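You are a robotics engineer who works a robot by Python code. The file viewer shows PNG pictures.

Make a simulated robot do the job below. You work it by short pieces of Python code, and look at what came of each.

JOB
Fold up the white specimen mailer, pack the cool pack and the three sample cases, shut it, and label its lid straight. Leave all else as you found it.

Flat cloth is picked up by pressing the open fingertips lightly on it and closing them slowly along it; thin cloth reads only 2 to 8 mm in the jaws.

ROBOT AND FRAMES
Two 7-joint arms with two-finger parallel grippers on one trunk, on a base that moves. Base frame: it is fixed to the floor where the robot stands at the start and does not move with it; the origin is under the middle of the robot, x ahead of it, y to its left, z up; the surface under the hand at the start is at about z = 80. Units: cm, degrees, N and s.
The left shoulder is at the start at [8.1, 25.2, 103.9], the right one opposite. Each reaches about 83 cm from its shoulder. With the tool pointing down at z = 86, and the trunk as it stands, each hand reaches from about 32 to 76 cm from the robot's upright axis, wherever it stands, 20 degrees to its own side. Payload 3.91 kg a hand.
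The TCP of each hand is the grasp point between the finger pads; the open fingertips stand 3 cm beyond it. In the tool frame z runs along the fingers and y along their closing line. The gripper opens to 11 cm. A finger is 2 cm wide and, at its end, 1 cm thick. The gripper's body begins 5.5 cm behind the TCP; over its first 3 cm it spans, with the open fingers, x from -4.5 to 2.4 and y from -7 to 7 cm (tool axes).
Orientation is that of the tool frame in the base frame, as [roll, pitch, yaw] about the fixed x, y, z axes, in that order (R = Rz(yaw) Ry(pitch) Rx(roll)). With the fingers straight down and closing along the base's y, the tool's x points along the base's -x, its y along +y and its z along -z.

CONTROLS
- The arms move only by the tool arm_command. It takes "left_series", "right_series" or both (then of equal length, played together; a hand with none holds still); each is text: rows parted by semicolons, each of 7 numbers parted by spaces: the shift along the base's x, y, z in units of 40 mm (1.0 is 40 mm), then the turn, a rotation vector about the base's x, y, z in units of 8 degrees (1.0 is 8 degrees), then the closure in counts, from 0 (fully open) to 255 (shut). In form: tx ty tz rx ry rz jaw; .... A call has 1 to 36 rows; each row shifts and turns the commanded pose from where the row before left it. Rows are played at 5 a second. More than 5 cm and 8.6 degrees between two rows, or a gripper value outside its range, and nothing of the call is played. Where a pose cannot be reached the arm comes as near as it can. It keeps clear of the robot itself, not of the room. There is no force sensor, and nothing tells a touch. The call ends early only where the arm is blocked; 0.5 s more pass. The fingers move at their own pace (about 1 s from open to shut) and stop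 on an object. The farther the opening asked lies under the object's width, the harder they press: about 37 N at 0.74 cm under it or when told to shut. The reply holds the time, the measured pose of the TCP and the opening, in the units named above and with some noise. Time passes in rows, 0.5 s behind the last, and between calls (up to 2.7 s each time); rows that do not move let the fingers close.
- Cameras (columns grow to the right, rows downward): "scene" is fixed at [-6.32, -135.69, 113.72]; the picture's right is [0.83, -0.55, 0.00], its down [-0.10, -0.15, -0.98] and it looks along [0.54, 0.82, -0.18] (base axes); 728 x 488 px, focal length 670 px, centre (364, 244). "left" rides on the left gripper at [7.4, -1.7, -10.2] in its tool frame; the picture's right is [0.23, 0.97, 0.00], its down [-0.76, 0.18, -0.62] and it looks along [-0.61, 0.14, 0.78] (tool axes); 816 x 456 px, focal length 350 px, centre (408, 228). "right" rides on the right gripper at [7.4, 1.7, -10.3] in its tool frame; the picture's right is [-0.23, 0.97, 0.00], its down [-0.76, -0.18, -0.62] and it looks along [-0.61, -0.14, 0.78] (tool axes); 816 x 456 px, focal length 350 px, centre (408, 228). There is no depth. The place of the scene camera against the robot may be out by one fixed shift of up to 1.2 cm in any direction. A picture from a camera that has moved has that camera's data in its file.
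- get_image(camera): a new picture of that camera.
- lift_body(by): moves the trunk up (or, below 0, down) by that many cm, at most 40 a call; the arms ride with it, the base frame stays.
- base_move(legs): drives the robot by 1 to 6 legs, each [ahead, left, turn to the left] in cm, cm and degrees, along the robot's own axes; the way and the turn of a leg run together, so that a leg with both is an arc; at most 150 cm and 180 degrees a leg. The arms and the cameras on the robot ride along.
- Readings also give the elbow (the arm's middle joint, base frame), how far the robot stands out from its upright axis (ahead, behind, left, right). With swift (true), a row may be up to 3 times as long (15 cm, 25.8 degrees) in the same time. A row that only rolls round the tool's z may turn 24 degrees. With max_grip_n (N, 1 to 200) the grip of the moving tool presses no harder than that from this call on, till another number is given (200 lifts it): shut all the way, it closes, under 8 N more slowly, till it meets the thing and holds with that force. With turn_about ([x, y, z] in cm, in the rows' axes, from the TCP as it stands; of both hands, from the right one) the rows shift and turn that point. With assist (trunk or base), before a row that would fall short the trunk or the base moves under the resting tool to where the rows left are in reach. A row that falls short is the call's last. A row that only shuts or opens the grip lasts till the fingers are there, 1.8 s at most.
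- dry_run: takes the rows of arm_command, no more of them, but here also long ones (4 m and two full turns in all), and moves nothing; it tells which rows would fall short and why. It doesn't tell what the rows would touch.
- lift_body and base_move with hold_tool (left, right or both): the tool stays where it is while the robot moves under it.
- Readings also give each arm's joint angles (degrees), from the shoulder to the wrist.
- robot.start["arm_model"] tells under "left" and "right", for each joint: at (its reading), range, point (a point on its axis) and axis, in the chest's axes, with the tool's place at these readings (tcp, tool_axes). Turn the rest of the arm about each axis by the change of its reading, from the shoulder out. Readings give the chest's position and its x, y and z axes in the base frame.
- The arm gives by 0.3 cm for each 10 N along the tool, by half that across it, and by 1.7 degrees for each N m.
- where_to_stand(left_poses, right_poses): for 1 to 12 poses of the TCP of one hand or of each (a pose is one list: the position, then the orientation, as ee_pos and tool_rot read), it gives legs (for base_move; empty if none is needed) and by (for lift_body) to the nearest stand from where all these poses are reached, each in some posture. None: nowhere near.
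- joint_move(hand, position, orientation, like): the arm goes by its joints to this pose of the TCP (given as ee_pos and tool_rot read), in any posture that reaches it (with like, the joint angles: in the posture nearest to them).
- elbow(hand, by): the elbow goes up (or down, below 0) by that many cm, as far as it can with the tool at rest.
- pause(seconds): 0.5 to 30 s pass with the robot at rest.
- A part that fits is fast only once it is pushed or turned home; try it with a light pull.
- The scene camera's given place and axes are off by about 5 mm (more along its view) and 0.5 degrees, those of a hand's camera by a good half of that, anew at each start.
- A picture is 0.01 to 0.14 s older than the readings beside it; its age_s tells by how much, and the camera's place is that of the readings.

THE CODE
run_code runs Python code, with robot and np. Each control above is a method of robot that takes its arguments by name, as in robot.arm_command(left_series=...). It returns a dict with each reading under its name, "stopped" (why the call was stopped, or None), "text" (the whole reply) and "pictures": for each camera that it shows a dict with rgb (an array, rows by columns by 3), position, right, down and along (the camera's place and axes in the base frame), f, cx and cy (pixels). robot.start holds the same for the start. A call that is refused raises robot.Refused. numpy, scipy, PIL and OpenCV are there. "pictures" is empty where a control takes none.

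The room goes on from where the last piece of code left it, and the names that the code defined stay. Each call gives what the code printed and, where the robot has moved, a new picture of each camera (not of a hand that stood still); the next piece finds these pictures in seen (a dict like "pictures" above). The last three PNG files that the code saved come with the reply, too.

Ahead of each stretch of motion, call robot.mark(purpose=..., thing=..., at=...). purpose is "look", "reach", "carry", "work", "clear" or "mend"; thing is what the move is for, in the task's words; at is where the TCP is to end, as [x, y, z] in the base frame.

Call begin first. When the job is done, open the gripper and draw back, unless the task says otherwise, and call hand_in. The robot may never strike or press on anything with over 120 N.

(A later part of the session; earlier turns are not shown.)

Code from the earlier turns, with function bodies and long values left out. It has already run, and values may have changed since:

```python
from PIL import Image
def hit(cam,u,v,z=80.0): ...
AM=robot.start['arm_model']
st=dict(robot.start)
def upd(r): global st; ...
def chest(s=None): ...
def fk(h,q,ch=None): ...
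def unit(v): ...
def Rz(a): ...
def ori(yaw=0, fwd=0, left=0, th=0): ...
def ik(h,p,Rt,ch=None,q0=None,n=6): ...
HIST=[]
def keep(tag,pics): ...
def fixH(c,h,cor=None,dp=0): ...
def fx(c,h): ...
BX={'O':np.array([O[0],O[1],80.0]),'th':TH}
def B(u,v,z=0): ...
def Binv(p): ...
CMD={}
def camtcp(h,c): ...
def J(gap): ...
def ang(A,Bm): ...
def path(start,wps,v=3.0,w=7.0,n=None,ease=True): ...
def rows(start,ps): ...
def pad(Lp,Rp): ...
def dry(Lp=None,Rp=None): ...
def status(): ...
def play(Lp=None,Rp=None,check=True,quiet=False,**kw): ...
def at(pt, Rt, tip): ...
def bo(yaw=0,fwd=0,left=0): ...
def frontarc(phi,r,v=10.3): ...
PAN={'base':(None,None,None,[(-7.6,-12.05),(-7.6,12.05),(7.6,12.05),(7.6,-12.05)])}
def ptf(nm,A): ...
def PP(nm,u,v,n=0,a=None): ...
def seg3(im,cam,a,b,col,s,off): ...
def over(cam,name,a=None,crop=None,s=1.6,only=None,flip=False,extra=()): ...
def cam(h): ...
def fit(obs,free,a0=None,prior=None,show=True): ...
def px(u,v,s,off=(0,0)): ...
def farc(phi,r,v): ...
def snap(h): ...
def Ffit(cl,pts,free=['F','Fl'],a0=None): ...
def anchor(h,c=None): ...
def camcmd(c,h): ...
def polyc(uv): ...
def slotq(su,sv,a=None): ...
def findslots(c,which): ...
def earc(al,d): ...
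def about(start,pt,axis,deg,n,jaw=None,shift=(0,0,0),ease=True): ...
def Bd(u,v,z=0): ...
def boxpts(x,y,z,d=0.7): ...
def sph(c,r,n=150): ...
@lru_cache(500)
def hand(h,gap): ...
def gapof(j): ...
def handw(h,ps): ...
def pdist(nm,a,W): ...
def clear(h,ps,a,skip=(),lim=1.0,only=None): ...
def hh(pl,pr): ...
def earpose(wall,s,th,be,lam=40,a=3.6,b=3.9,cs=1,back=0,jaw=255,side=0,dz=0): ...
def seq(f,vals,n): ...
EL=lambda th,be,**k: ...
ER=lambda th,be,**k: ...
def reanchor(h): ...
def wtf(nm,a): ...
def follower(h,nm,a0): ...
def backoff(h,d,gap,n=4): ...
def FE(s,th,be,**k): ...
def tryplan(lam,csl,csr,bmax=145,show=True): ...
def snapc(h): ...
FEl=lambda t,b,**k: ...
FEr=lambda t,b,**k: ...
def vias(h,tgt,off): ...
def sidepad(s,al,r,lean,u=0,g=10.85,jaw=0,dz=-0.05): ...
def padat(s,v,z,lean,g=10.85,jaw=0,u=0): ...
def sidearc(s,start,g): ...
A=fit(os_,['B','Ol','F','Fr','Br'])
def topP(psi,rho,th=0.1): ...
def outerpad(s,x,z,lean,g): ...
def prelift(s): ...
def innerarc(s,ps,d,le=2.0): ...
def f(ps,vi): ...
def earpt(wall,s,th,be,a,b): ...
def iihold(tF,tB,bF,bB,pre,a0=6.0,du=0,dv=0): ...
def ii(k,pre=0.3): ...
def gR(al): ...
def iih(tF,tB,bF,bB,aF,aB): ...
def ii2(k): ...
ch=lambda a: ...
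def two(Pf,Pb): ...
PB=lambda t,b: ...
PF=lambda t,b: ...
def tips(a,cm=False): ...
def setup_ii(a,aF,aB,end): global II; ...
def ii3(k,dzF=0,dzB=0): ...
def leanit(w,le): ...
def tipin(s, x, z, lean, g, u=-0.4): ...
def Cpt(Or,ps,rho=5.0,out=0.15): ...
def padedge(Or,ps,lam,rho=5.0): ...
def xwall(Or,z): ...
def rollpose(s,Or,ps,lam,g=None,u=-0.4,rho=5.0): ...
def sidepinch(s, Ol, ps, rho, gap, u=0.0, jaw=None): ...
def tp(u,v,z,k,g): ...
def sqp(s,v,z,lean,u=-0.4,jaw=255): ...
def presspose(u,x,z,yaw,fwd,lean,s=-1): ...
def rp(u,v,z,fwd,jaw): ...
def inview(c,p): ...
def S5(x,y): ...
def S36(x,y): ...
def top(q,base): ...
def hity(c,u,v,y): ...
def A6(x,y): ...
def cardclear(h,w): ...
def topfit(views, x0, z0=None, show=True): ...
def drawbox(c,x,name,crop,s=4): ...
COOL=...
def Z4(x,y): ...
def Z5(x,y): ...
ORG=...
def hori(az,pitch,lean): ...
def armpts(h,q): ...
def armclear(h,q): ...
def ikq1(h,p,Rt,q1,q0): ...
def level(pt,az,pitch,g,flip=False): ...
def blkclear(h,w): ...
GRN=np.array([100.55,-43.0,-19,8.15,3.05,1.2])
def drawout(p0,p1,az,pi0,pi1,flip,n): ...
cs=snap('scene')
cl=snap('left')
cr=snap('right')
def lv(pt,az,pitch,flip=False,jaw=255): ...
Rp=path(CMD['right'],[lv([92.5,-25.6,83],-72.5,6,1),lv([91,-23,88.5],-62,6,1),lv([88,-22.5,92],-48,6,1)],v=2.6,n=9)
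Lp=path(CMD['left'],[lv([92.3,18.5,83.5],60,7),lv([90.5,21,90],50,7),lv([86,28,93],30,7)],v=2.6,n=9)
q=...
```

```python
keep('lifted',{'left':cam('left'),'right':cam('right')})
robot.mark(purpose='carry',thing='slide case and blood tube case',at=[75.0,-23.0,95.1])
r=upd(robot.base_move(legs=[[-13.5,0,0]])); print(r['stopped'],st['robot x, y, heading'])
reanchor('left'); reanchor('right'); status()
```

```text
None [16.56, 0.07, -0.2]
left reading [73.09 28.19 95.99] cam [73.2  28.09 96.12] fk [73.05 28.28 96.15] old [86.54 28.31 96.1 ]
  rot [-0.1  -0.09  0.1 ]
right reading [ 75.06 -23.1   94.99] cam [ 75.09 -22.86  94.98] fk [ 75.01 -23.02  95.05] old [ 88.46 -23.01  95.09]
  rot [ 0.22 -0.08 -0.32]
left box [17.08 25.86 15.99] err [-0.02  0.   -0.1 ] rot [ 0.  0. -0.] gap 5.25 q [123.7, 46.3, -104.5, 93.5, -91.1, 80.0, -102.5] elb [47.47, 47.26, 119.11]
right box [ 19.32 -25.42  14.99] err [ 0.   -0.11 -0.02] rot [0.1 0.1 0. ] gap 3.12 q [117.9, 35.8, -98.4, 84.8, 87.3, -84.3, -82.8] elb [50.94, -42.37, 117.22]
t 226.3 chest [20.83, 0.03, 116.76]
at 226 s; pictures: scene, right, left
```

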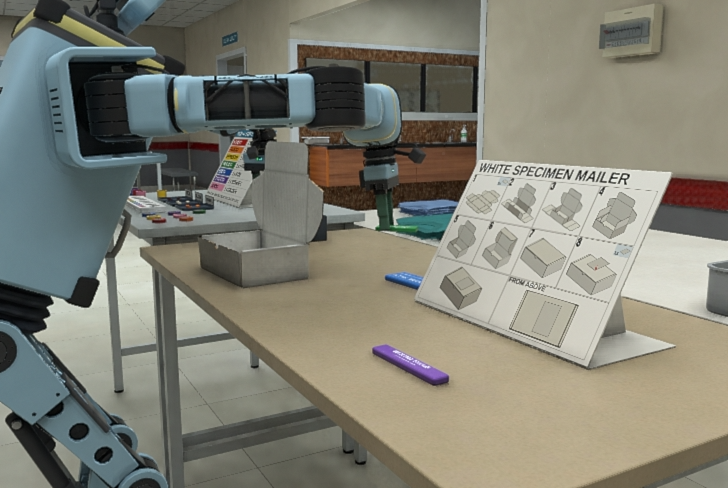

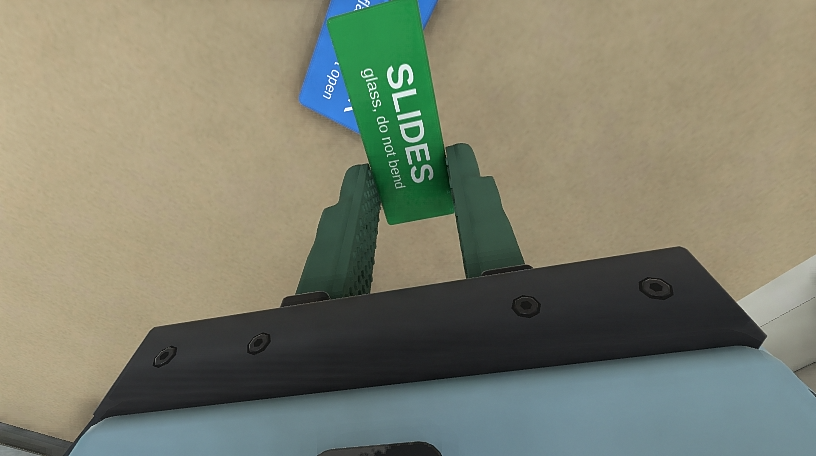

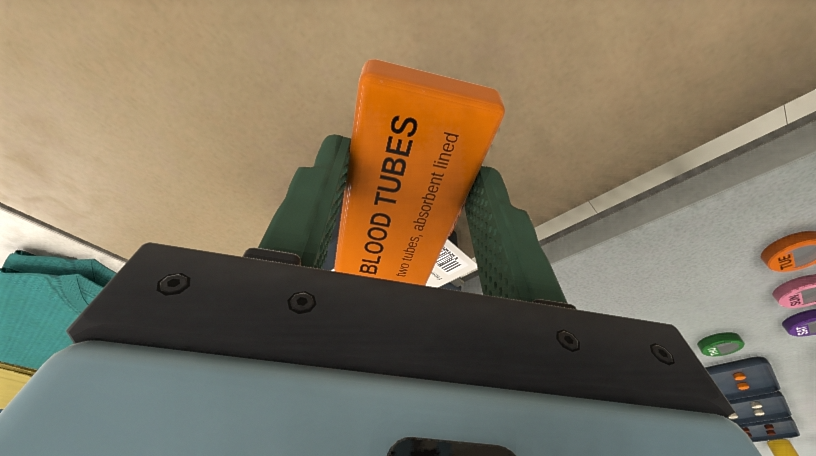

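```python
keep('back',{'left':cam('left'),'right':cam('right'),'scene':cam('scene')})
print(GRN,ORG,COOL)
cr=snapc('right'); cl=snapc('left')
zg=CMD['right'][0][2]-3.09+1.2-0.2+0.0
for nm,c,h,pts,zt in (('green',cr,'right',[(327,19),(387,225),(455,212)],CMD['right'][0][2]-3.29+1.2),('orange',cl,'left',[(361,76),(504,112),(336,270),(426,284)],CMD['left'][0][2]-3.32-0.3+1.56)):
    Rh=Rz(-48) if h=='right' else Rz(30)
    tip=CMD[h][0]+CMD[h][1]@np.array([-1 if h=='right' else 1,0,3.])
    for p in pts: print(nm,(Rh.T@(hit(c,*p,z=zt)-tip)).round(2))
```

```text
[100.55 -43.   -19.     8.15   3.05   1.2 ] [101.81714459  31.9471519   75.30841326  11.4          4.91452527
   1.56003272] [ 79.95880941 -25.44476397  91.06780406  11.95543091   5.63238927
   0.70715622]
green [7.21 1.3  1.  ]
green [-0.71  1.45  1.  ]
green [-0.69 -1.55  1.  ]
orange [-2.93 -2.54  1.04]
orange [-2.88  2.38  1.04]
orange [ 7.55 -2.48  1.04]
orange [7.5  2.44 1.04]
@lru_cache(500)
at 226 s; pictures: none, as the robot has not moved
```

```python
def lb(u,v,z,az,pitch,flip=False,jaw=255): return lv(B(u,v,z),az+BX['th'],pitch,flip,jaw)
def itempts(h,w,ext,wd,z0,z1,pitch,flip):
    # points of a held item, given in the level frame of the fingertips
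    Rl=w[1]@ori(180 if flip else 0,pitch,0).T; tip=w[0]+w[1]@np.array([-1. if flip else 1.,0,3])
    return boxpts(ext,(-wd/2,wd/2),(z0,z1),0.7)@Rl.T+tip
def mind(W,a=None): 
    d={nm:float(pdist(nm,a or A,W).min()) for nm in PAN}; k=min(d,key=d.get); return k,round(d[k],1)
def chk(h,Pth,gap,item=None,lim=2.0,a=None):
    for i,w in enumerate(Pth):
        w2=[w[0],w[1],J(gap) if gap is not None else w[2]]
        o=clear(h,w2,a or A,lim=lim); it=mind(itempts(h,w,*item),a) if item else None
        print(i,Binv(w[0]).round(1),o,it)
IG=((-0.9,7.4),3.1,-0.2,1.0,6,True); IO=((-3.3,8.2),5.3,-0.55,1.05,7,False)
Rp=path(CMD['right'],[lb(7,-27,12,-44,6,1),lb(-3.5,-21,12,-28,6,1),lb(-4.6,-9,11.5,-8,6,1),lb(-3.8,-3.6,9.5,0,6,1)],v=3.3)
Lp=path(CMD['left'],[lb(6,27,13,26,7),lb(-3.2,24,13,10,7),lb(-4,21,13,4,7)],n=len(Rp))
print(len(Rp),dry(Lp,Rp)); chk('right',Rp,3.1,IG,3); chk('left',Lp,5.3,IO,3)
print(hh(Lp[-1],Rp[-1]))
chk('right',[lb(-3.1,-3.3,z,0,6,1) for z in(6,3,0.42)],3.8,IG,2)
chk('left',[lb(-2.0,3.3,z,0,7) for z in(9,6,3,0.78)],6.2,IO,2)
```

```text
14 every row is in reach
0 [ 17.6 -26.1  15. ] [] ('Wr', 11.2)
1 [ 14.3 -27.   15.1] [] ('Wr', 9.6)
2 [ 11.1 -27.4  15.1] [] ('Wr', 8.3)
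3 [  8.1 -27.5  15.1] [('body', 'Wr', 2.6)] ('Wr', 7.8)
4 [  4.8 -27.   15.1] [] ('Wr', 8.2)
5 [  1.3 -25.5  15.1] [] ('Wr', 9.0)
6 [ -1.6 -23.4  15.1] [] ('Wr', 8.6)
7 [ -2.9 -21.1  15.1] [] ('Wr', 7.0)
8 [ -3.4 -18.3  15. ] [] ('Wr', 5.2)
9 [ -3.7 -14.9  14.9] [] ('Sr', 4.0)
10 [ -3.9 -11.4  14.8] [] ('Sr', 3.7)
11 [-3.9 -8.1 14.4] [] ('Sr', 3.5)
12 [-3.4 -5.1 13.3] [] ('F', 3.7)
13 [-3.1 -3.6 12.6] [('cam', 'lid', 2.9), ('cam', 'T', 2.6)] ('F', 3.6)
0 [16.2 26.2 16.1] [] ('Wl', 7.4)
1 [14.4 26.7 16.1] [] ('Wl', 6.4)
2 [12.6 27.  16.1] [] ('Wl', 5.7)
3 [10.8 27.2 16.1] [] ('Wl', 5.5)
4 [ 9.  27.3 16.1] [] ('Wl', 5.8)
5 [ 7.2 27.3 16.1] [] ('Wl', 6.5)
6 [ 5.4 27.2 16.1] [] ('Wl', 7.3)
7 [ 3.4 26.9 16.1] [] ('Wl', 7.8)
8 [ 1.4 26.4 16.1] [] ('Wl', 7.9)
9 [-0.4 25.7 16.1] [] ('Wl', 7.5)
10 [-1.9 24.8 16.1] [] ('Wl', 6.6)
11 [-2.7 23.8 16.1] [] ('Wl', 5.7)
12 [-3.2 22.1 16.1] [] ('Wl', 4.5)
13 [-3.4 21.  16.1] [] ('Wl', 4.0)
11.2
0 [-2.4 -3.3  9.1] [('cam', 'lid', 1.8)] ('B', 3.5)
1 [-2.4 -3.3  6.1] [('cam', 'lid', 1.7)] ('base', 2.6)
2 [-2.4 -3.3  3.5] [('f+', 'base', 0.3), ('f+', 'table', 0.4), ('f-', 'base', 0.3), ('f-', 'table', 0.4), ('body', 'F', 1.0), ('cam', 'lid', 1.6)] ('base', 0.1)
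0 [-1.4  3.3 12.1] [] ('lid', 1.7)
1 [-1.4  3.3  9.1] [] ('B', 1.6)
2 [-1.4  3.3  6.1] [] ('B', 1.5)
3 [-1.4  3.3  3.9] [('f+', 'base', 0.6), ('f+', 'table', 0.8), ('f-', 'base', 0.6), ('f-', 'table', 0.8)] ('base', 0.1)
at 226 s; pictures: scene
```

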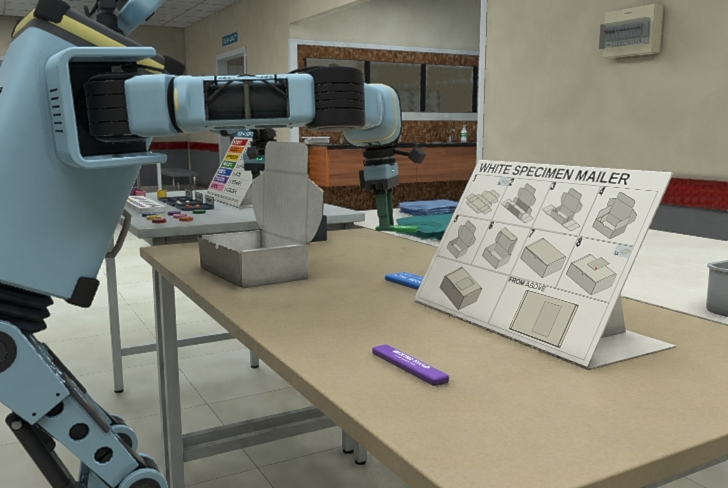

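```python
Rp=path(CMD['right'],[lb(7,-27.8,12,-44,6,1),lb(-3.7,-21,12,-28,6,1),lb(-4.6,-9,11.5,-8,6,1),lb(-3.8,-3.6,9.5,0,6,1)],v=3.3)
Lp=path(CMD['left'],[lb(6,27,13,26,7),lb(-3.2,24.5,13,10,7),lb(-4,22,13,4,7)],n=len(Rp))
robot.mark(purpose='carry',thing='slide case',at=[round(float(v),1) for v in Rp[-1][0]])
r=play(Lp,Rp)
```

```text
left box [-3.54 22.01 16.1 ] err [-0.16 -0.03  0.  ] rot [-0.  -0.   0.2] gap 5.25 q [126.6, 63.2, -105.6, 140.5, -97.3, 81.6, -98.2] elb [40.39, 53.56, 119.02]
right box [-3.17 -3.54 12.66] err [-0.05  0.06  0.07] rot [-0.1  0.1  0.2] gap 3.12 q [115.6, 15.1, -98.9, 119.6, 80.9, -83.7, -74.9] elb [55.42, -31.24, 115.94]
t 229.8 chest [20.79, -0.01, 116.64]
at 230 s; pictures: scene, right, left
```

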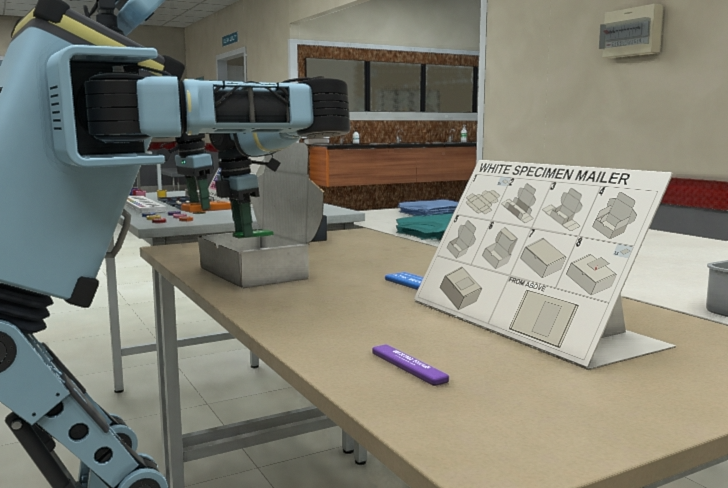

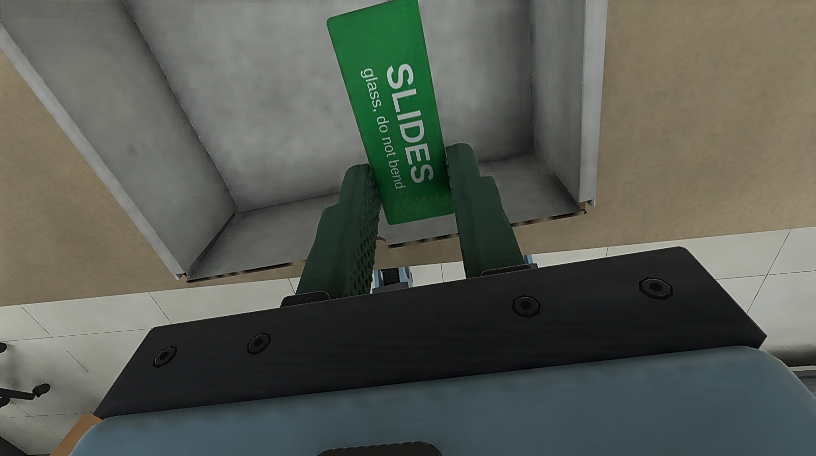

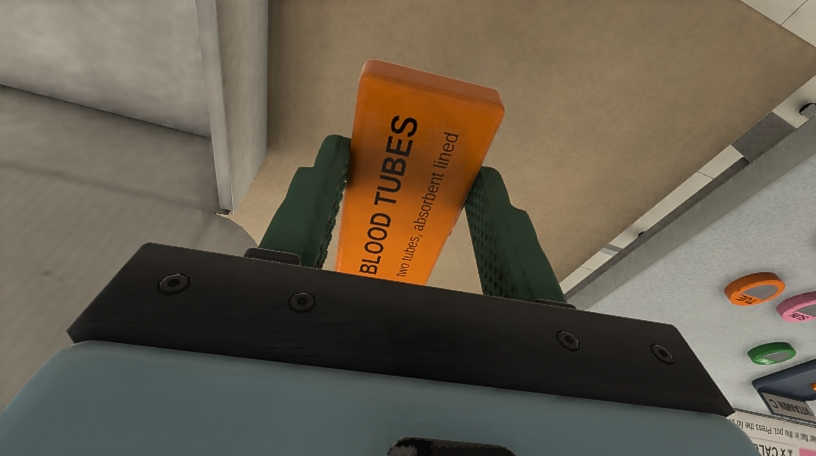

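```python
cr=snapc('right'); cl=snapc('left'); cs=snap('scene')
keep('hoverG',{'left':cl,'right':cr,'scene':cs})
on=['base','F','B','Ol','Sl','Il','Or','Sr','Ir','lid','Wl','Wr','T']
over(cr,'r.png',only=on,crop=(0,0,816,330),s=1.7); over(cl,'l.png',only=on,crop=(0,0,420,400),s=2.2); over(cs,'s.png',only=on,crop=(180,120,360,300),s=5)
```

```text
at 230 s; pictures: r.png, l.png, s.png
```

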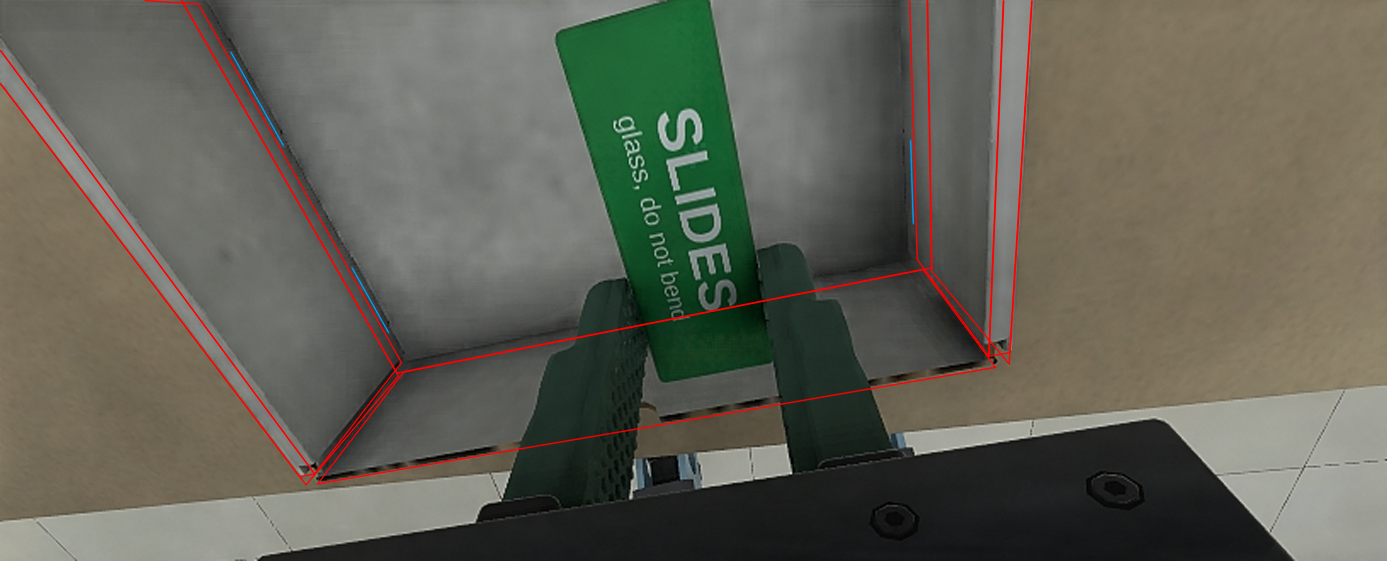

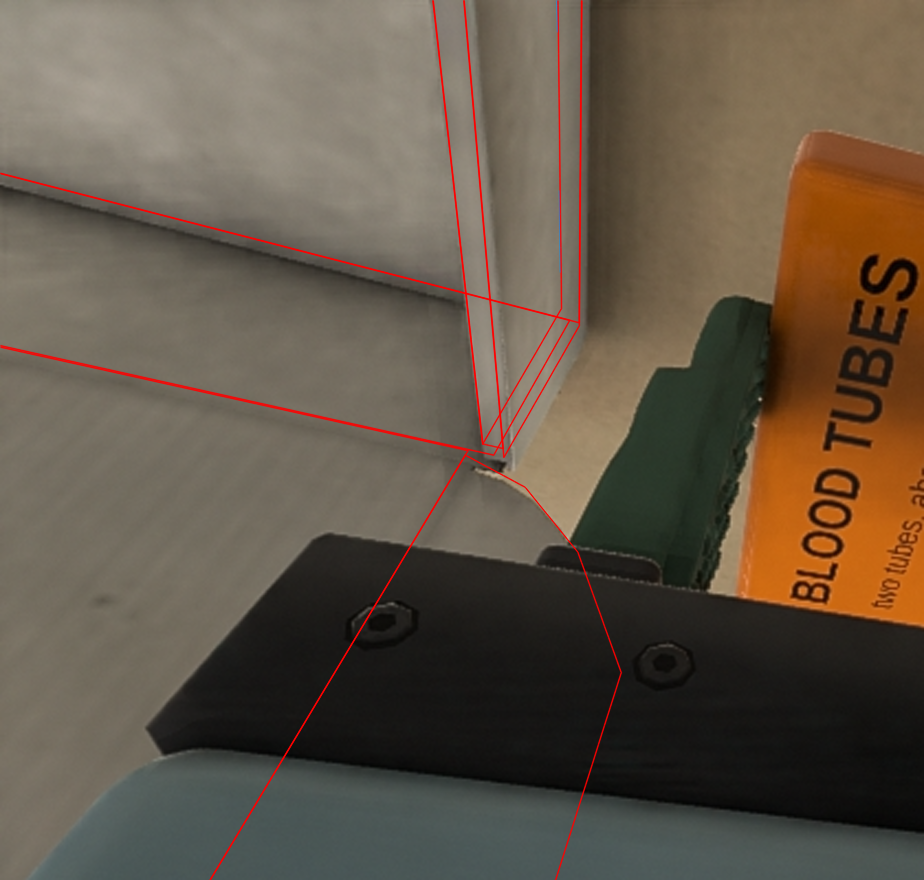

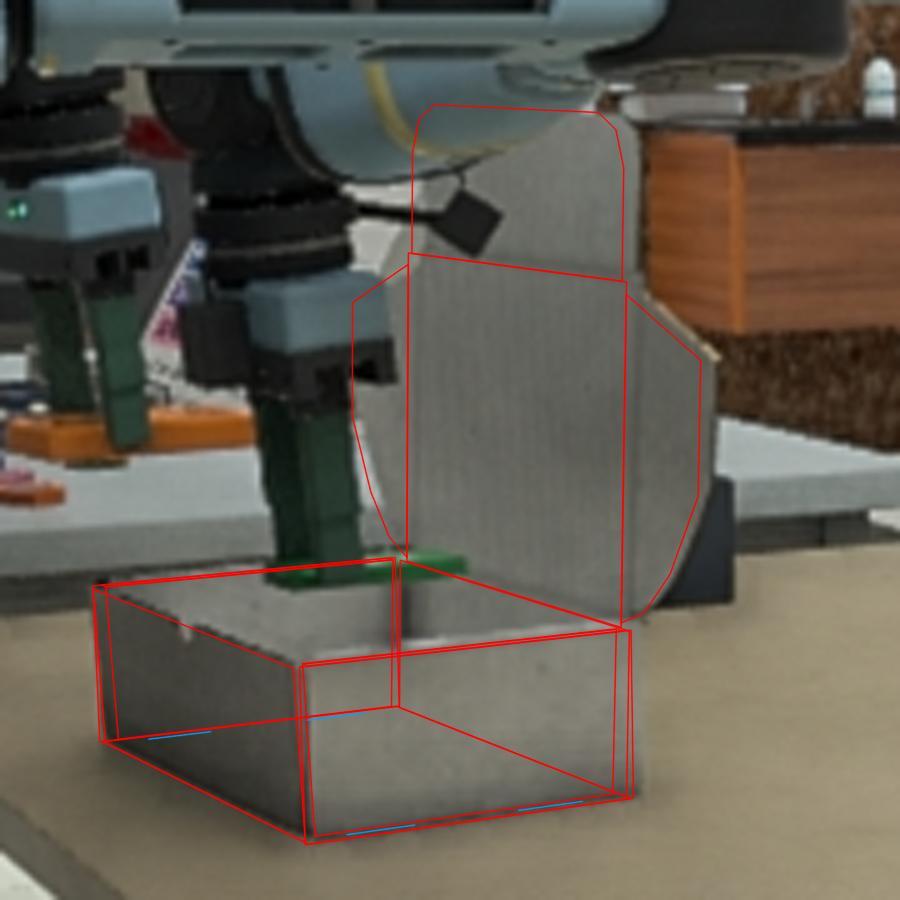

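```python
BX['O']=np.array([56.2,2.52,80.]); BX['th']=0.0
Rp=path(CMD['right'],[lb(-3.3,-3.3,5,0,6,1),lb(-3.15,-3.3,0.42,0,6,1)],n=7)
w=list(Rp[-1]); w[2]=J(4.3); Rp+=[w]
chk('right',Rp,3.6,IG,1.5)
robot.mark(purpose='carry',thing='slide case',at=[round(float(v),1) for v in Rp[-1][0]])
r=play(None,Rp)
```

```text
0 [-3.3 -3.6 11.8] [] ('F', 3.2)
1 [-2.9 -3.4 10.4] [] ('F', 3.3)
2 [-2.7 -3.3  8.8] [] ('F', 3.5)
3 [-2.6 -3.3  7.3] [] ('F', 3.6)
4 [-2.5 -3.3  5.8] [] ('base', 2.4)
5 [-2.5 -3.3  4.3] [('f+', 'base', 1.0), ('f+', 'table', 1.2), ('f-', 'base', 1.0), ('f-', 'table', 1.2)] ('base', 0.8)
6 [-2.5 -3.3  3.5] [('f+', 'base', 0.3), ('f+', 'table', 0.4), ('f-', 'base', 0.3), ('f-', 'table', 0.4), ('body', 'F', 1.0)] ('base', 0.1)
7 [-2.5 -3.3  3.5] [('f+', 'base', 0.3), ('f+', 'table', 0.4), ('f-', 'base', 0.3), ('f-', 'table', 0.4), ('body', 'F', 1.0)] ('base', 0.1)
left box [-3.74 21.94 16.11] err [-0.15 -0.02  0.01] rot [-0.  -0.   0.2] gap 5.25 q [126.8, 63.2, -105.5, 140.6, -97.1, 81.7, -98.2] elb [40.48, 53.52, 118.56]
right box [-2.61 -3.47  3.53] err [-0.14 -0.17  0.02] rot [ 0.3 -0.  -0.2] gap 4.34 q [107.6, 13.7, -107.3, 113.4, 69.6, -76.8, -76.1] elb [55.24, -30.58, 110.68]
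t 231.6 chest [20.82, -0.01, 116.6]
at 232 s; pictures: scene, right
```

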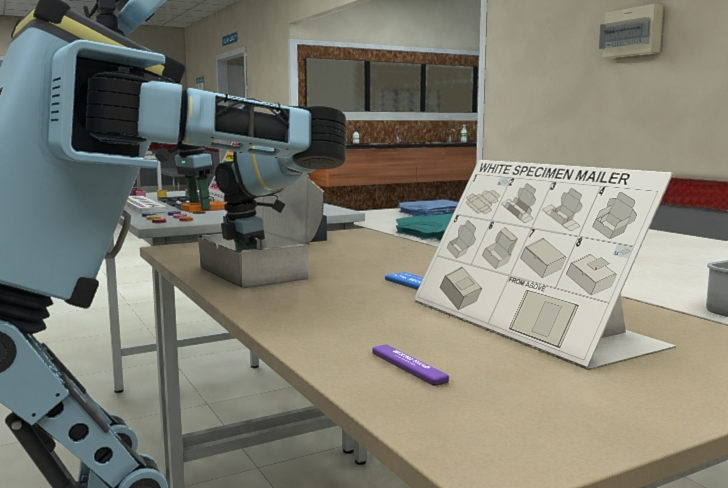

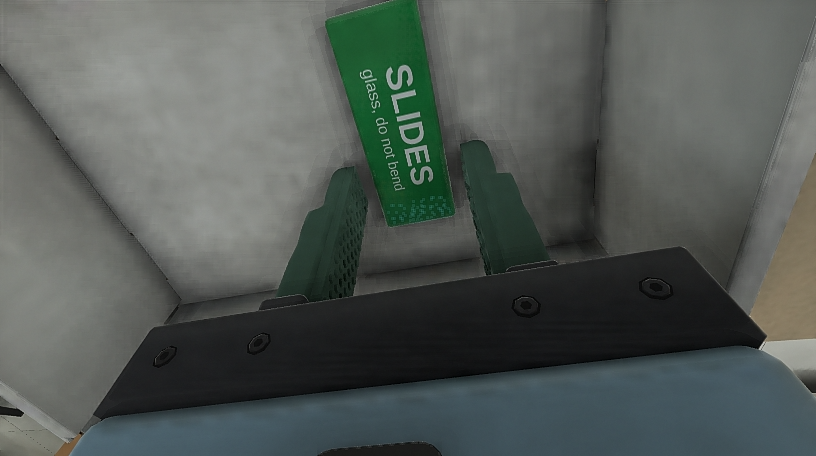

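```python
def vt(pt,yaw,gap,pitch=0):
    Rt=ori(yaw,pitch,0); return [at(pt,Rt,[0,0,3]),Rt,J(gap)]
Rp=path(CMD['right'],[lb(-3.4,-3.4,6,0,6,1,J(4.3)),lb(-4.4,-7.5,11,-4,6,1,J(4.6)),lb(-3.7,-21,12,-30,5,1,J(5.5)),lb(7,-28,11.5,-62,3,1,J(6.6)),vt([76,-25,88.5],95,7.4),vt([80.1,-24.8,85],91,7.6)],v=3.5)
n=len(Rp)
Lp=[CMD['left']]*4+path(CMD['left'],[lb(-3.8,11,12.2,0,7),lb(-2.7,3.8,9,0,7),lb(-2.25,3.3,4.5,0,7),lb(-2.2,3.3,0.78,0,7)],n=n-5)
w=list(Lp[-1]); w[2]=J(6.5); Lp+=[w]
print(n,dry(Lp,Rp)); chk('right',Rp,None,None,2.5); chk('left',Lp,5.6,IO,2)
print([hh(a,b) for a,b in zip(Lp,Rp)])
q=st['right_joint angles']
for w in Rp:
    q,e=ik('right',w[0],w[1],q0=q,n=1)
print(armclear('right',q),cardclear('right',w))
```

```text
19 every row is in reach
0 [-2.5 -3.3  5.3] [('f+', 'base', 2.1), ('f+', 'table', 2.2), ('f-', 'base', 2.1), ('f-', 'table', 2.2), ('cam', 'lid', 1.7)] None
1 [-2.7 -3.4  8.6] [('cam', 'lid', 2.0)] None
2 [-3.2 -4.5 11.7] [] None
3 [-3.7 -7.2 14. ] [] None
4 [ -3.7 -10.2  14.5] [] None
5 [ -3.6 -13.9  14.8] [] None
6 [ -3.4 -17.6  15. ] [] None
7 [ -3.1 -20.7  15.1] [] None
8 [ -2.5 -22.9  15.1] [] None
9 [ -0.8 -25.1  15. ] [] None
10 [  1.6 -26.9  14.9] [] None
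11 [  4.5 -28.2  14.7] [] None
12 [  7.2 -28.7  14.6] [] None
13 [ 10.2 -28.6  14.2] [] None
14 [ 13.6 -28.2  13.5] [] None
15 [ 17.1 -27.8  12.5] [] None
16 [ 20.1 -27.5  11.4] [] None
17 [ 22.7 -27.4   9.3] [] None
18 [ 23.9 -27.3   8. ] [] None
0 [-3.6 22.  16.1] [] ('Wl', 4.6)
1 [-3.6 22.  16.1] [] ('Wl', 4.6)
2 [-3.6 22.  16.1] [] ('Wl', 4.6)
3 [-3.6 22.  16.1] [] ('Wl', 4.6)
4 [-3.6 20.9 16.1] [] ('Wl', 4.1)
5 [-3.5 18.7 16. ] [] ('Wl', 3.9)
6 [-3.5 16.6 15.9] [] ('Wl', 3.8)
7 [-3.4 14.5 15.7] [] ('Wl', 3.8)
8 [-3.3 12.5 15.5] [] ('lid', 3.7)
9 [-3.1 10.5 15.2] [] ('lid', 3.6)
10 [-2.9  8.2 14.7] [] ('lid', 3.3)
11 [-2.6  5.9 13.8] [] ('lid', 2.9)
12 [-2.2  4.2 12.8] [] ('F', 2.3)
13 [-2.   3.6 11.4] [] ('F', 2.0)
14 [-1.7  3.4  9.2] [] ('B', 1.9)
15 [-1.6  3.3  7. ] [] ('B', 1.7)
16 [-1.6  3.3  4.9] [('f+', 'base', 1.7), ('f+', 'table', 1.8), ('f-', 'base', 1.7), ('f-', 'table', 1.8)] ('base', 1.1)
17 [-1.6  3.3  3.9] [('f+', 'base', 0.6), ('f+', 'table', 0.8), ('f-', 'base', 0.6), ('f-', 'table', 0.8)] ('base', 0.1)
18 [-1.6  3.3  3.9] [('f+', 'base', 0.6), ('f+', 'table', 0.8), ('f-', 'base', 0.6), ('f-', 'table', 0.8)] ('base', 0.1)
[13.0, 12.8, 13.1, 15.4, 17.1, 18.5, 20.0, 20.9, 21.0, 21.3, 21.1, 20.8, 20.5, 21.2, 22.4, 24.0, 24.9, 26.0, 26.6]
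(14.8, array([ 53. , -38.4, 112.8]), array([ 80.1, -24.8, 107. ])) {'f+': 12.1, 'f-': 13.3, 'body': 10.3, 'cam': 4.1, 'wrist': 8.1}
at 232 s; pictures: scene
```

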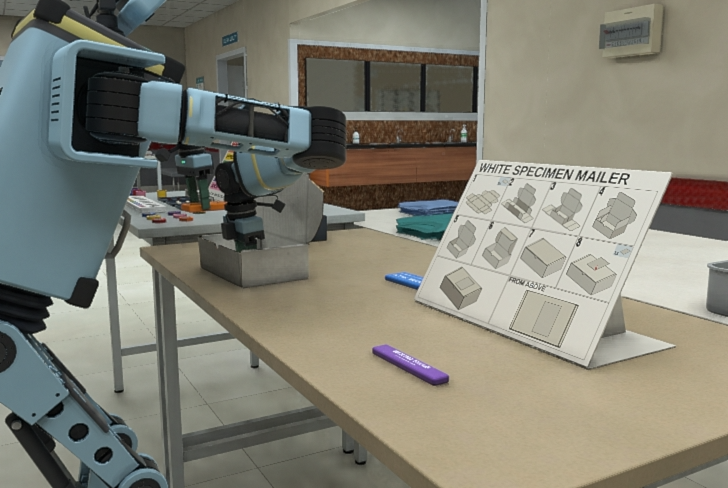

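```python
robot.mark(purpose='carry',thing='blood tube case (right hand reaches for the cool pack)',at=[round(float(v),1) for v in Lp[-1][0]])
r=play(Lp,Rp)
```

```text
left box [-1.8   3.33  3.9 ] err [-0.23  0.03  0.02] rot [-0.  -0.2 -0.2] gap 6.53 q [111.1, 22.3, -110.9, 119.8, -111.8, 74.1, -77.4] elb [54.85, 34.78, 112.72]
right box [ 24.   -27.47   8.11] err [ 0.1  -0.15  0.11] rot [-0.1 -0.1 -0.1] gap 7.55 q [109.4, 28.1, -96.6, 60.4, 90.2, -79.7, -58.7] elb [53.04, -38.61, 112.49]
t 236.1 chest [20.81, -0.02, 116.59]
at 236 s; pictures: scene, right, left
```

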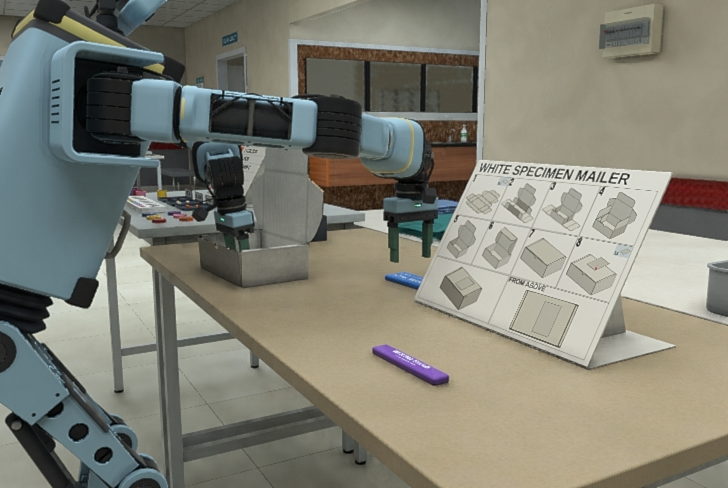

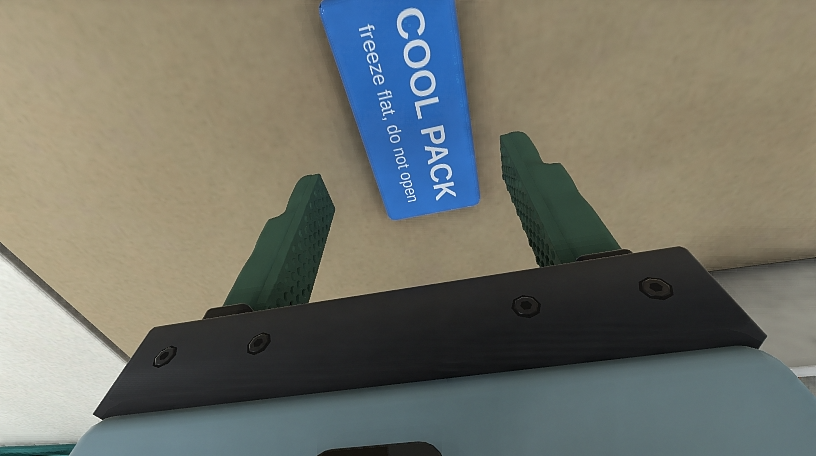

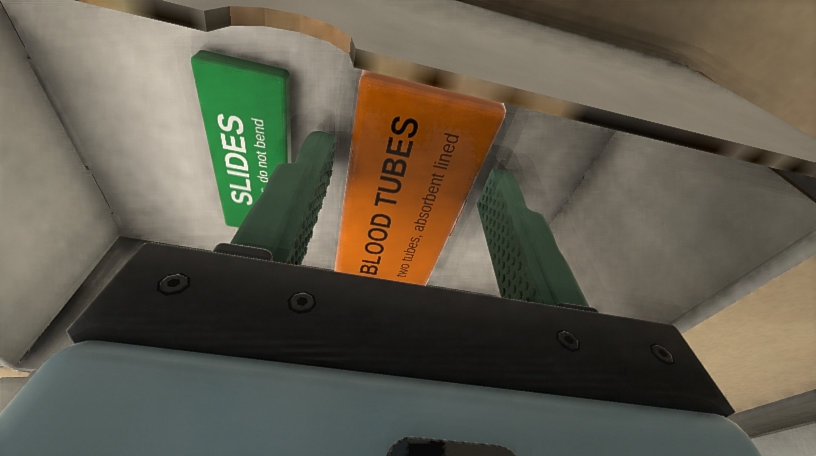

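```python
cr=snapc('right'); cl=snapc('left'); keep('coolhover',{'left':cl,'right':cr})
c0=[h for h in HIST if h[0]=='lifted'][0][1]['right']
for z in(80.7,81.2): print(z,[hit(cr,*p,z=z).round(2) for p in[(390,220),(480,205),(320,5),(456,5)]])
X=np.array([80.15,-25.4,91,11.9,5.6,1.2])
drawbox(cr,X,'r.png',(280,0,540,240),4); drawbox(c0,X,'r0.png',(460,20,650,230),4)
for z in (81.35,): print([Binv(hit(cl,*p,z=z)).round(2) for p in[(192,58),(288,76),(226,226)]])
print([Binv(hit(cl,*p,z=81.7)).round(2) for p in[(360,84),(503,117),(336,270),(426,284)]])
```

```text
80.7 [array([ 82.51, -19.49,  80.7 ]), array([ 76.92, -19.47,  80.7 ]), array([ 82.69, -31.18,  80.7 ]), array([ 77.07, -29.99,  80.7 ])]
81.2 [array([ 82.4 , -19.85,  81.2 ]), array([ 76.97, -19.84,  81.2 ]), array([ 82.58, -31.21,  81.2 ]), array([ 77.12, -30.05,  81.2 ])]
[array([-4.21, -4.72,  1.35]), array([-4.36, -1.66,  1.35]), array([ 3.83, -4.74,  1.35])]
[array([-4.82,  0.75,  1.7 ]), array([-4.84,  5.77,  1.7 ]), array([5.49, 0.79, 1.7 ]), array([5.47, 5.77, 1.7 ])]
at 236 s; pictures: r.png, r0.png
```

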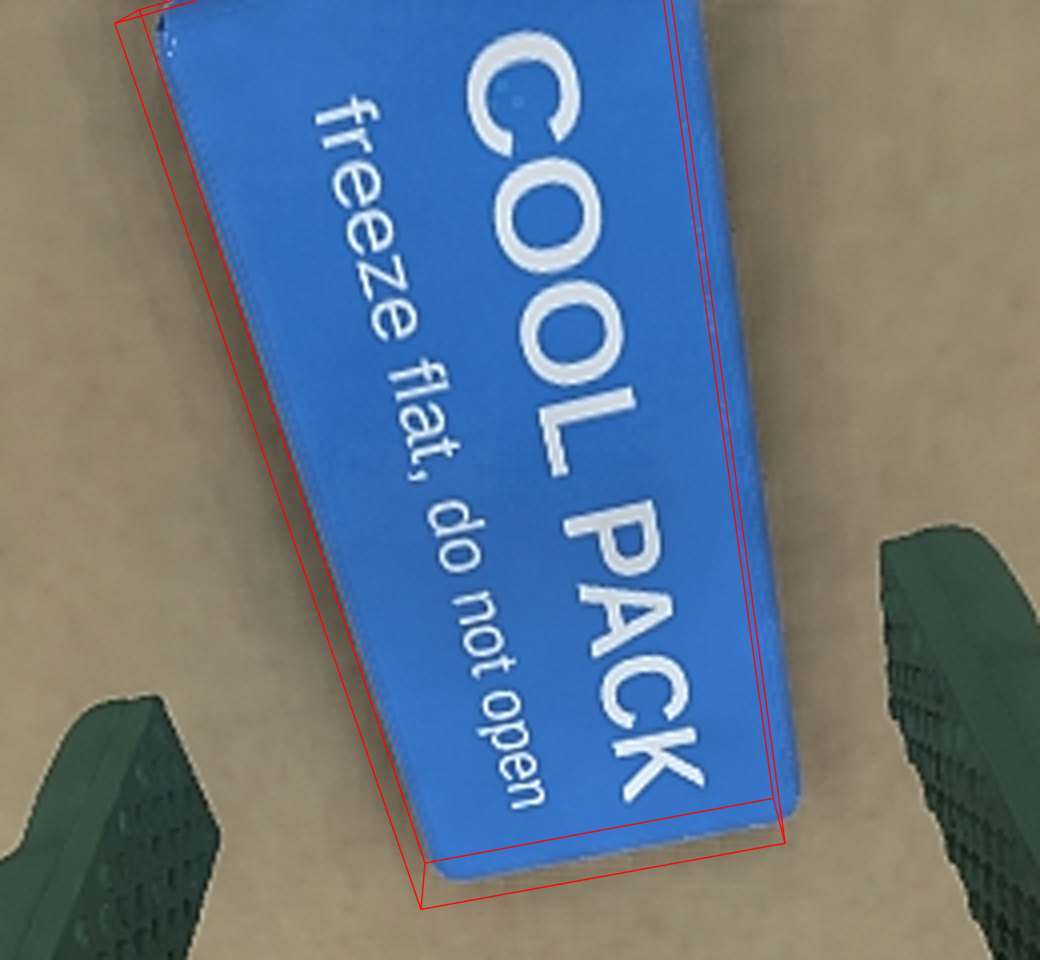

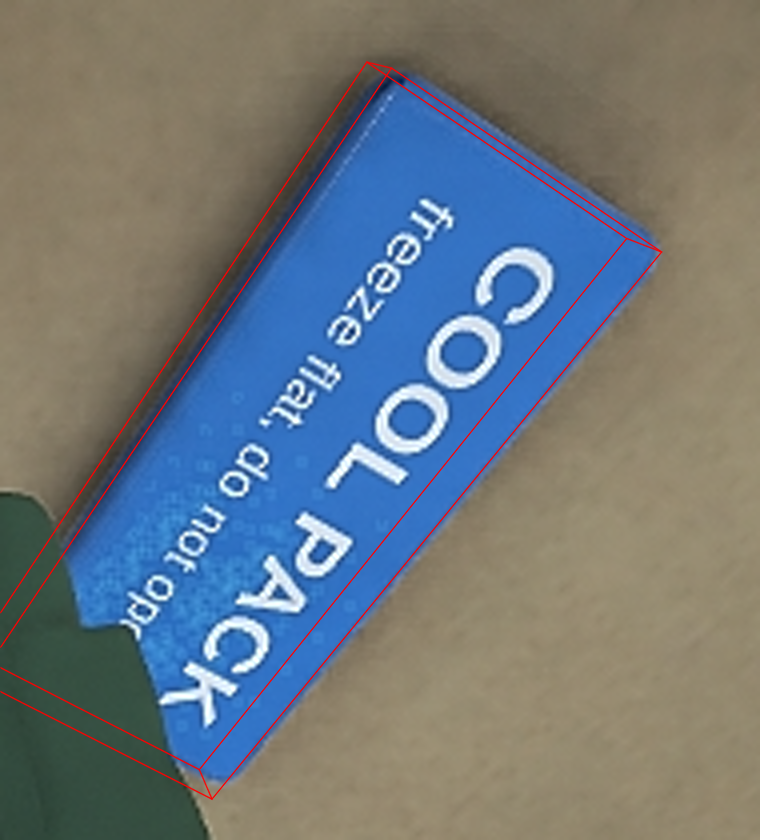

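```python
def AA(beta=90,w=0,t=0,wr=None):
    a=dict(A); a['lid']=180-a['B']-beta; a['Wl']=w; a['Wr']=w if wr is None else wr; a['T']=t; return a
def panelpose(nm,a,pt,hax,camdir,jaw=255,off=0.0):
    Rm,t=ptf(nm,a); Rw=Rz(BX['th'])@Rm
    z=-Rw@unit(np.r_[hax,0.]); y=Rw[:,2]; x=np.cross(y,z)
    if x@(Rw@np.r_[camdir,0.])<0: x,y=-x,-y
    Rt=np.c_[x,y,z]; return [at(PP(nm,pt[0],pt[1],-0.075+off,a),Rt,[0,0,3]),Rt,jaw]
def wingp(h,a,al=25,s0=9.9,d0=3.5,back=0,jaw=255,camin=None,off=0):
    sg=1 if h=='left' else -1; c,s_=np.cos(np.radians(al)),np.sin(np.radians(al))
    camin=(h=='left') if camin is None else camin
    return panelpose('Wl' if sg>0 else 'Wr',a,(15.05+s0+back*c,sg*(10.95+d0+back*s_)),(c,sg*s_),np.array([s_,-sg*c])*(1 if camin else -1),jaw,off)
def tuckp(h,a,ga=70,d0=3.3,v0=6.5,back=0,jaw=255,camlid=True,off=0):
    sg=1 if h=='left' else -1; c,s_=np.cos(np.radians(ga)),np.sin(np.radians(ga))
    return panelpose('T',a,(30.15+d0+back*c,sg*(v0+back*s_)),(c,sg*s_),np.array([-s_,sg*c])*(1 if camlid else -1),jaw,off)
cp,cR=chest()
def track(h,Pth,dx=0,dz=0,q0=None,show=True):
    q=np.array(q0 if q0 is not None else st[h+'_joint angles'],float); cp,cR=chest(); ch=(cp+[dx,0,dz],cR); out=[]
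    for i,w in enumerate(Pth):
        q,e=ik(h,w[0],w[1],ch=ch,q0=q,n=1); P_=fk(h,q,ch)[2]; out.append((q,e,P_))
        if show and (show is True or i%show==0 or i==len(Pth)-1): print(i,q.round(0),round(e,2),'elb',P_[3].round(0),'wr',P_[5].round(0))
    return out
for dx in(-10,):
  for h in('left','right'):
    sg=1 if h=='left' else -1
    P0=path(CMD[h],[wingp(h,AA())],n=8)
    Pth=P0+[wingp(h,AA(90,w)) for w in np.linspace(10,98,8)]+[wingp(h,AA(b,98)) for b in np.linspace(84,38,8)]
    print(h,dx); o=track(h,Pth,dx,show=2)
    for a in(AA(),AA(90,50),AA(90,98),AA(60,98),AA(38,98)):
        print(clear(h,wingp(h,a,jaw=J(0.2)),a,skip=[('f','Wl'),('f','Wr')],lim=3))
print(hh(wingp('left',AA(38,98)),wingp('right',AA(38,98))))
```

```text
left -10
0 [ 111.   23. -106.   99. -101.   72.  -94.] 0.0 elb [ 45.  35. 113.] wr [ 54.   7. 104.]
2 [113.  30. -99.  95. -90.  73. -83.] 0.0 elb [ 43.  39. 114.] wr [ 58.  13. 109.]
4 [114.  36. -95.  91. -79.  74. -70.] 0.0 elb [ 42.  42. 115.] wr [ 62.  19. 113.]
6 [116.  41. -91.  86. -71.  74. -54.] 0.0 elb [ 40.  45. 116.] wr [ 64.  25. 117.]
8 [118.  45. -92.  91. -73.  70. -36.] 0.0 elb [ 39.  46. 117.] wr [ 62.  26. 117.]
10 [121.  48. -95. 104. -87.  63.   2.] 0.0 elb [ 37.  48. 118.] wr [ 57.  24. 117.]
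12 [ 123.   46.  -97.  113. -101.   67.   40.] 0.0 elb [ 38.  47. 119.] wr [ 53.  20. 117.]
14 [ 124.   39.  -98.  114. -109.   78.   74.] 0.0 elb [ 41.  43. 120.] wr [ 51.  15. 117.]
16 [ 123.   35.  -99.  118. -117.   84.   95.] 0.0 elb [ 42.  42. 120.] wr [ 48.  12. 116.]
18 [ 120.   36. -104.  130. -137.   88.  108.] 0.0 elb [ 42.  42. 118.] wr [ 42.  12. 112.]
20 [ 115.   33. -112.  136. -159.   97.  118.] 0.0 elb [ 42.  41. 115.] wr [ 37.  12. 106.]
22 [ 130.   11. -143.  136. -164.  103.  153.] 0.0 elb [ 45.  30. 122.] wr [ 34.  12. 100.]
23 [ 127.    4. -147.  133. -164.  111.  161.] 0.77 elb [ 46.  25. 120.] wr [33. 11. 96.]
[('f+', 'lid', 2.5), ('f-', 'lid', 2.5)]
[('f+', 'lid', 2.6), ('f-', 'lid', 2.6)]
[('f+', 'lid', 2.5), ('f-', 'lid', 2.6)]
[('f+', 'lid', 2.5), ('f-', 'lid', 2.6)]
[('f+', 'lid', 2.5), ('f+', 'Ol', 2.9), ('f+', 'Sl', 2.5), ('f+', 'Il', 2.5), ('f-', 'Fl', 2.7), ('f-', 'lid', 2.6), ('f-', 'Ol', 2.3), ('f-', 'Sl', 2.1), ('f-', 'Il', 2.2)]
right -10
0 [108.   4. -94.  11.  95. -80. -85.] 2.24 elb [ 46. -25. 112.] wr [ 76. -25. 108.]
2 [111.  18. -92.  40.  98. -82. -69.] 0.0 elb [ 45. -33. 114.] wr [ 74. -24. 111.]
4 [112.  28. -89.  64. 101. -80. -56.] 0.0 elb [ 43. -38. 115.] wr [ 70. -23. 114.]
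6 [113.  34. -85.  80. 104. -77. -46.] 0.0 elb [ 42. -41. 115.] wr [ 65. -22. 117.]
8 [114.  37. -86.  90. 101. -72. -30.] 0.0 elb [ 41. -43. 115.] wr [ 62. -21. 117.]
10 [116.  40. -88. 103.  88. -67.   8.] 0.0 elb [ 40. -45. 116.] wr [ 57. -19. 117.]
12 [117.  37. -90. 110.  75. -72.  45.] 0.0 elb [ 41. -43. 117.] wr [ 53. -15. 117.]
14 [118.  30. -91. 109.  69. -83.  76.] 0.0 elb [ 43. -39. 117.] wr [ 51. -10. 117.]
16 [118.  26. -93. 113.  61. -89.  96.] 0.0 elb [ 44. -37. 117.] wr [ 48.  -7. 116.]
18 [116.  26. -99. 124.  43. -94. 108.] 0.0 elb [ 44. -37. 116.] wr [ 42.  -7. 112.]
20 [ 112.   23. -108.  130.   24. -101.  118.] 0.0 elb [ 44. -36. 113.] wr [ 37.  -7. 106.]
22 [ 108.   19. -119.  130.    4. -110.  126.] 0.0 elb [ 44. -34. 111.] wr [34. -7. 99.]
23 [ 106.   16. -124.  127.   -4. -114.  129.] 0.0 elb [ 44. -32. 109.] wr [33. -7. 96.]
[('f+', 'lid', 2.5), ('f-', 'lid', 2.5)]
[('f+', 'lid', 2.6), ('f-', 'lid', 2.6)]
[('f+', 'lid', 2.5), ('f-', 'lid', 2.6), ('body', 'T', 2.2)]
[('f+', 'lid', 2.5), ('f-', 'lid', 2.6), ('body', 'T', 2.2)]
[('f+', 'lid', 2.5), ('f+', 'Or', 2.9), ('f+', 'Sr', 2.5), ('f+', 'Ir', 2.5), ('f-', 'Fr', 2.7), ('f-', 'lid', 2.6), ('f-', 'Or', 2.3), ('f-', 'Sr', 2.1), ('f-', 'Ir', 2.2), ('body', 'T', 2.2)]
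4.9
at 236 s; pictures: none, as the robot has not moved
```

```python
def margin(h,q):
    lo,hi=np.array(AM[h]['range']).T; m=np.minimum(q-lo,hi-q); return m
import itertools
q0={'left':[114,38,-95,90,-75,74,-60],'right':[113,34,-88,80,104,-77,-46]}
for dx,dz,al in itertools.product((-10,-14,-18),(0,-6),(18,25)):
    s=''
    for h in('left','right'):
        Pth=[wingp(h,AA(90,w),al) for w in np.linspace(0,98,6)]+[wingp(h,AA(b,98),al) for b in np.linspace(80,38,6)]
        o=track(h,Pth,dx,dz,q0[h],show=False); M=np.array([margin(h,q) for q,e,_ in o]).min(0)
        s+=f' | {h[0]} err {max(e for _,e,_ in o):.1f} m {M.round(0).astype(int)} elb {o[-1][2][3].round(0)}'
    print(dx,dz,al,s)
```

```text
-10 0 18  | l err 0.0 m [40 31  1  7  0 13 14] elb [ 45.  28. 122.] | r err 0.0 m [48 40 24 13 61  6 42] elb [ 45. -33. 111.]
-10 0 25  | l err 0.8 m [41 27  0  8  0  4 11] elb [ 46.  25. 120.] | r err 0.0 m [52 39 23 13 58  1 44] elb [ 44. -32. 109.]
-10 -6 18  | l err 0.0 m [34 44 15  3  0 11 31] elb [ 44.  35. 116.] | r err 0.0 m [39 39 26  9 58  6 39] elb [ 45. -32. 112.]
-10 -6 25  | l err 0.0 m [36 34  6  3  0  5 18] elb [ 45.  29. 118.] | r err 0.0 m [42 36 22  9 55  0 36] elb [ 45. -30. 111.]
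-14 0 18  | l err 0.0 m [37 32  0 14  0 21 15] elb [ 41.  28. 124.] | r err 0.0 m [47 43 27 19 60 14 45] elb [ 40. -34. 112.]
-14 0 25  | l err 1.1 m [39 28  0 14  0 12 13] elb [ 42.  26. 122.] | r err 0.0 m [51 42 26 20 57  9 47] elb [ 40. -34. 109.]
-14 -6 18  | l err 0.0 m [34 46 14  9  0 19 33] elb [ 40.  36. 117.] | r err 0.0 m [39 43 28 15 58 13 44] elb [ 41. -34. 112.]
-14 -6 25  | l err 0.0 m [33 34  4  9  0 14 18] elb [ 40.  30. 120.] | r err 0.0 m [42 41 27 15 55  7 44] elb [ 41. -33. 109.]
-18 0 18  | l err 0.2 m [36 33  0 21  0 29 18] elb [ 37.  29. 124.] | r err 0.0 m [47 41 29 26 59 21 48] elb [ 36. -35. 112.]
-18 0 25  | l err 1.4 m [38 29  0 21  0 20 16] elb [ 37.  27. 122.] | r err 0.0 m [50 43 29 26 56 16 49] elb [ 36. -34. 109.]
-18 -6 18  | l err 0.0 m [35 46 14 16  0 27 35] elb [ 35.  36. 118.] | r err 0.0 m [40 40 30 21 58 20 48] elb [ 36. -35. 111.]
-18 -6 25  | l err 0.0 m [31 34  2 16  0 23 19] elb [ 36.  30. 121.] | r err 0.0 m [42 42 29 22 55 15 48] elb [ 37. -34. 109.]
at 236 s; pictures: none, as the robot has not moved
```

```python
print(robot.start['chest position'],robot.start['chest axes'])
for t in HIST[::max(1,len(HIST)//12)]: print(t[0],t[2]['chest position'],t[2]['robot x, y, heading'],np.degrees(np.arcsin(-t[2]['chest axes'][0][2])).round(1))
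for dx,dz,al in itertools.product((-11,-15),(-9,-13),(20,)):
    s=''
    for h in('left','right'):
        P0=path(CMD[h] if h=='left' else lb(-3,-10,10,-90,0,1),[wingp(h,AA(),al)],n=5)
        Pth=P0+[wingp(h,AA(90,w),al) for w in np.linspace(0,98,6)]+[wingp(h,AA(b,98),al) for b in np.linspace(80,38,6)]
        o=track(h,Pth,dx,dz,None,show=False)[4:]; M=np.array([margin(h,q) for q,e,_ in o]).min(0)
        s+=f' | {h[0]} err {max(e for _,e,_ in o):.1f} m {M.round(0).astype(int)} elb {o[0][2][3].round(0)} {o[-1][2][3].round(0)}'
    print(dx,dz,al,s)
```

```text
[6.46, 0.01, 105.08] [[0.8328, 0.0, -0.5536], [0.0, 1.0, 0.0], [0.5536, 0.0, 0.8328]]
start [6.46, 0.01, 105.08] [0.26, -0.37, -0.2] 33.6
near [3.91, -0.01, 116.81] [0.26, -0.37, -0.2] 24.6
f95 [3.93, 0.04, 116.69] [0.26, -0.37, -0.2] 24.6
f78 [4.02, 0.06, 116.6] [0.26, -0.37, -0.2] 24.7
adv [18.73, 0.09, 116.71] [15.11, -0.02, 0.2] 24.6
bfree [18.76, -0.12, 116.66] [15.12, -0.02, 0.2] 24.7
b126 [18.75, -0.04, 116.62] [15.12, -0.02, 0.2] 24.6
fpinch [12.66, -0.08, 116.71] [8.62, 0.07, -0.2] 24.7
sidefail [12.82, 0.0, 116.53] [8.61, 0.07, -0.2] 24.8
sl97 [12.5, -0.06, 116.53] [8.61, 0.07, -0.2] 24.7
rfail [12.63, -0.12, 116.39] [8.61, 0.07, -0.2] 24.9
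lifted [34.25, -0.14, 116.74] [30.34, 0.12, -0.4] 24.6
hoverG [20.79, -0.01, 116.64] [16.53, 0.07, -0.2] 24.6
-11 -9 20  | l err 0.0 m [31 48 21  2  0 11 37] elb [ 40.  43. 113.] [ 42.  37. 113.] | r err 0.0 m [37 41 29  8 56  6 41] elb [ 41. -39. 111.] [ 44. -33. 111.]
-11 -13 20  | l err 0.0 m [25 52 27  0  6 11 42] elb [ 40.  42. 111.] [ 41.  39. 111.] | r err 0.0 m [31 41 31  6 54  9 40] elb [ 41. -38. 109.] [ 43. -33. 111.]
-15 -9 20  | l err 0.0 m [33 49 20  9  0 19 39] elb [ 38.  39. 112.] [ 38.  38. 114.] | r err 0.0 m [38 43 31 15 57 13 47] elb [ 39. -36. 111.] [ 39. -35. 110.]
-15 -13 20  | l err 0.0 m [28 50 27  7  4 19 46] elb [ 38.  38. 110.] [ 37.  40. 111.] | r err 0.0 m [33 42 33 13 55 15 47] elb [ 39. -35. 110.] [ 39. -35. 110.]
at 236 s; pictures: none, as the robot has not moved
```

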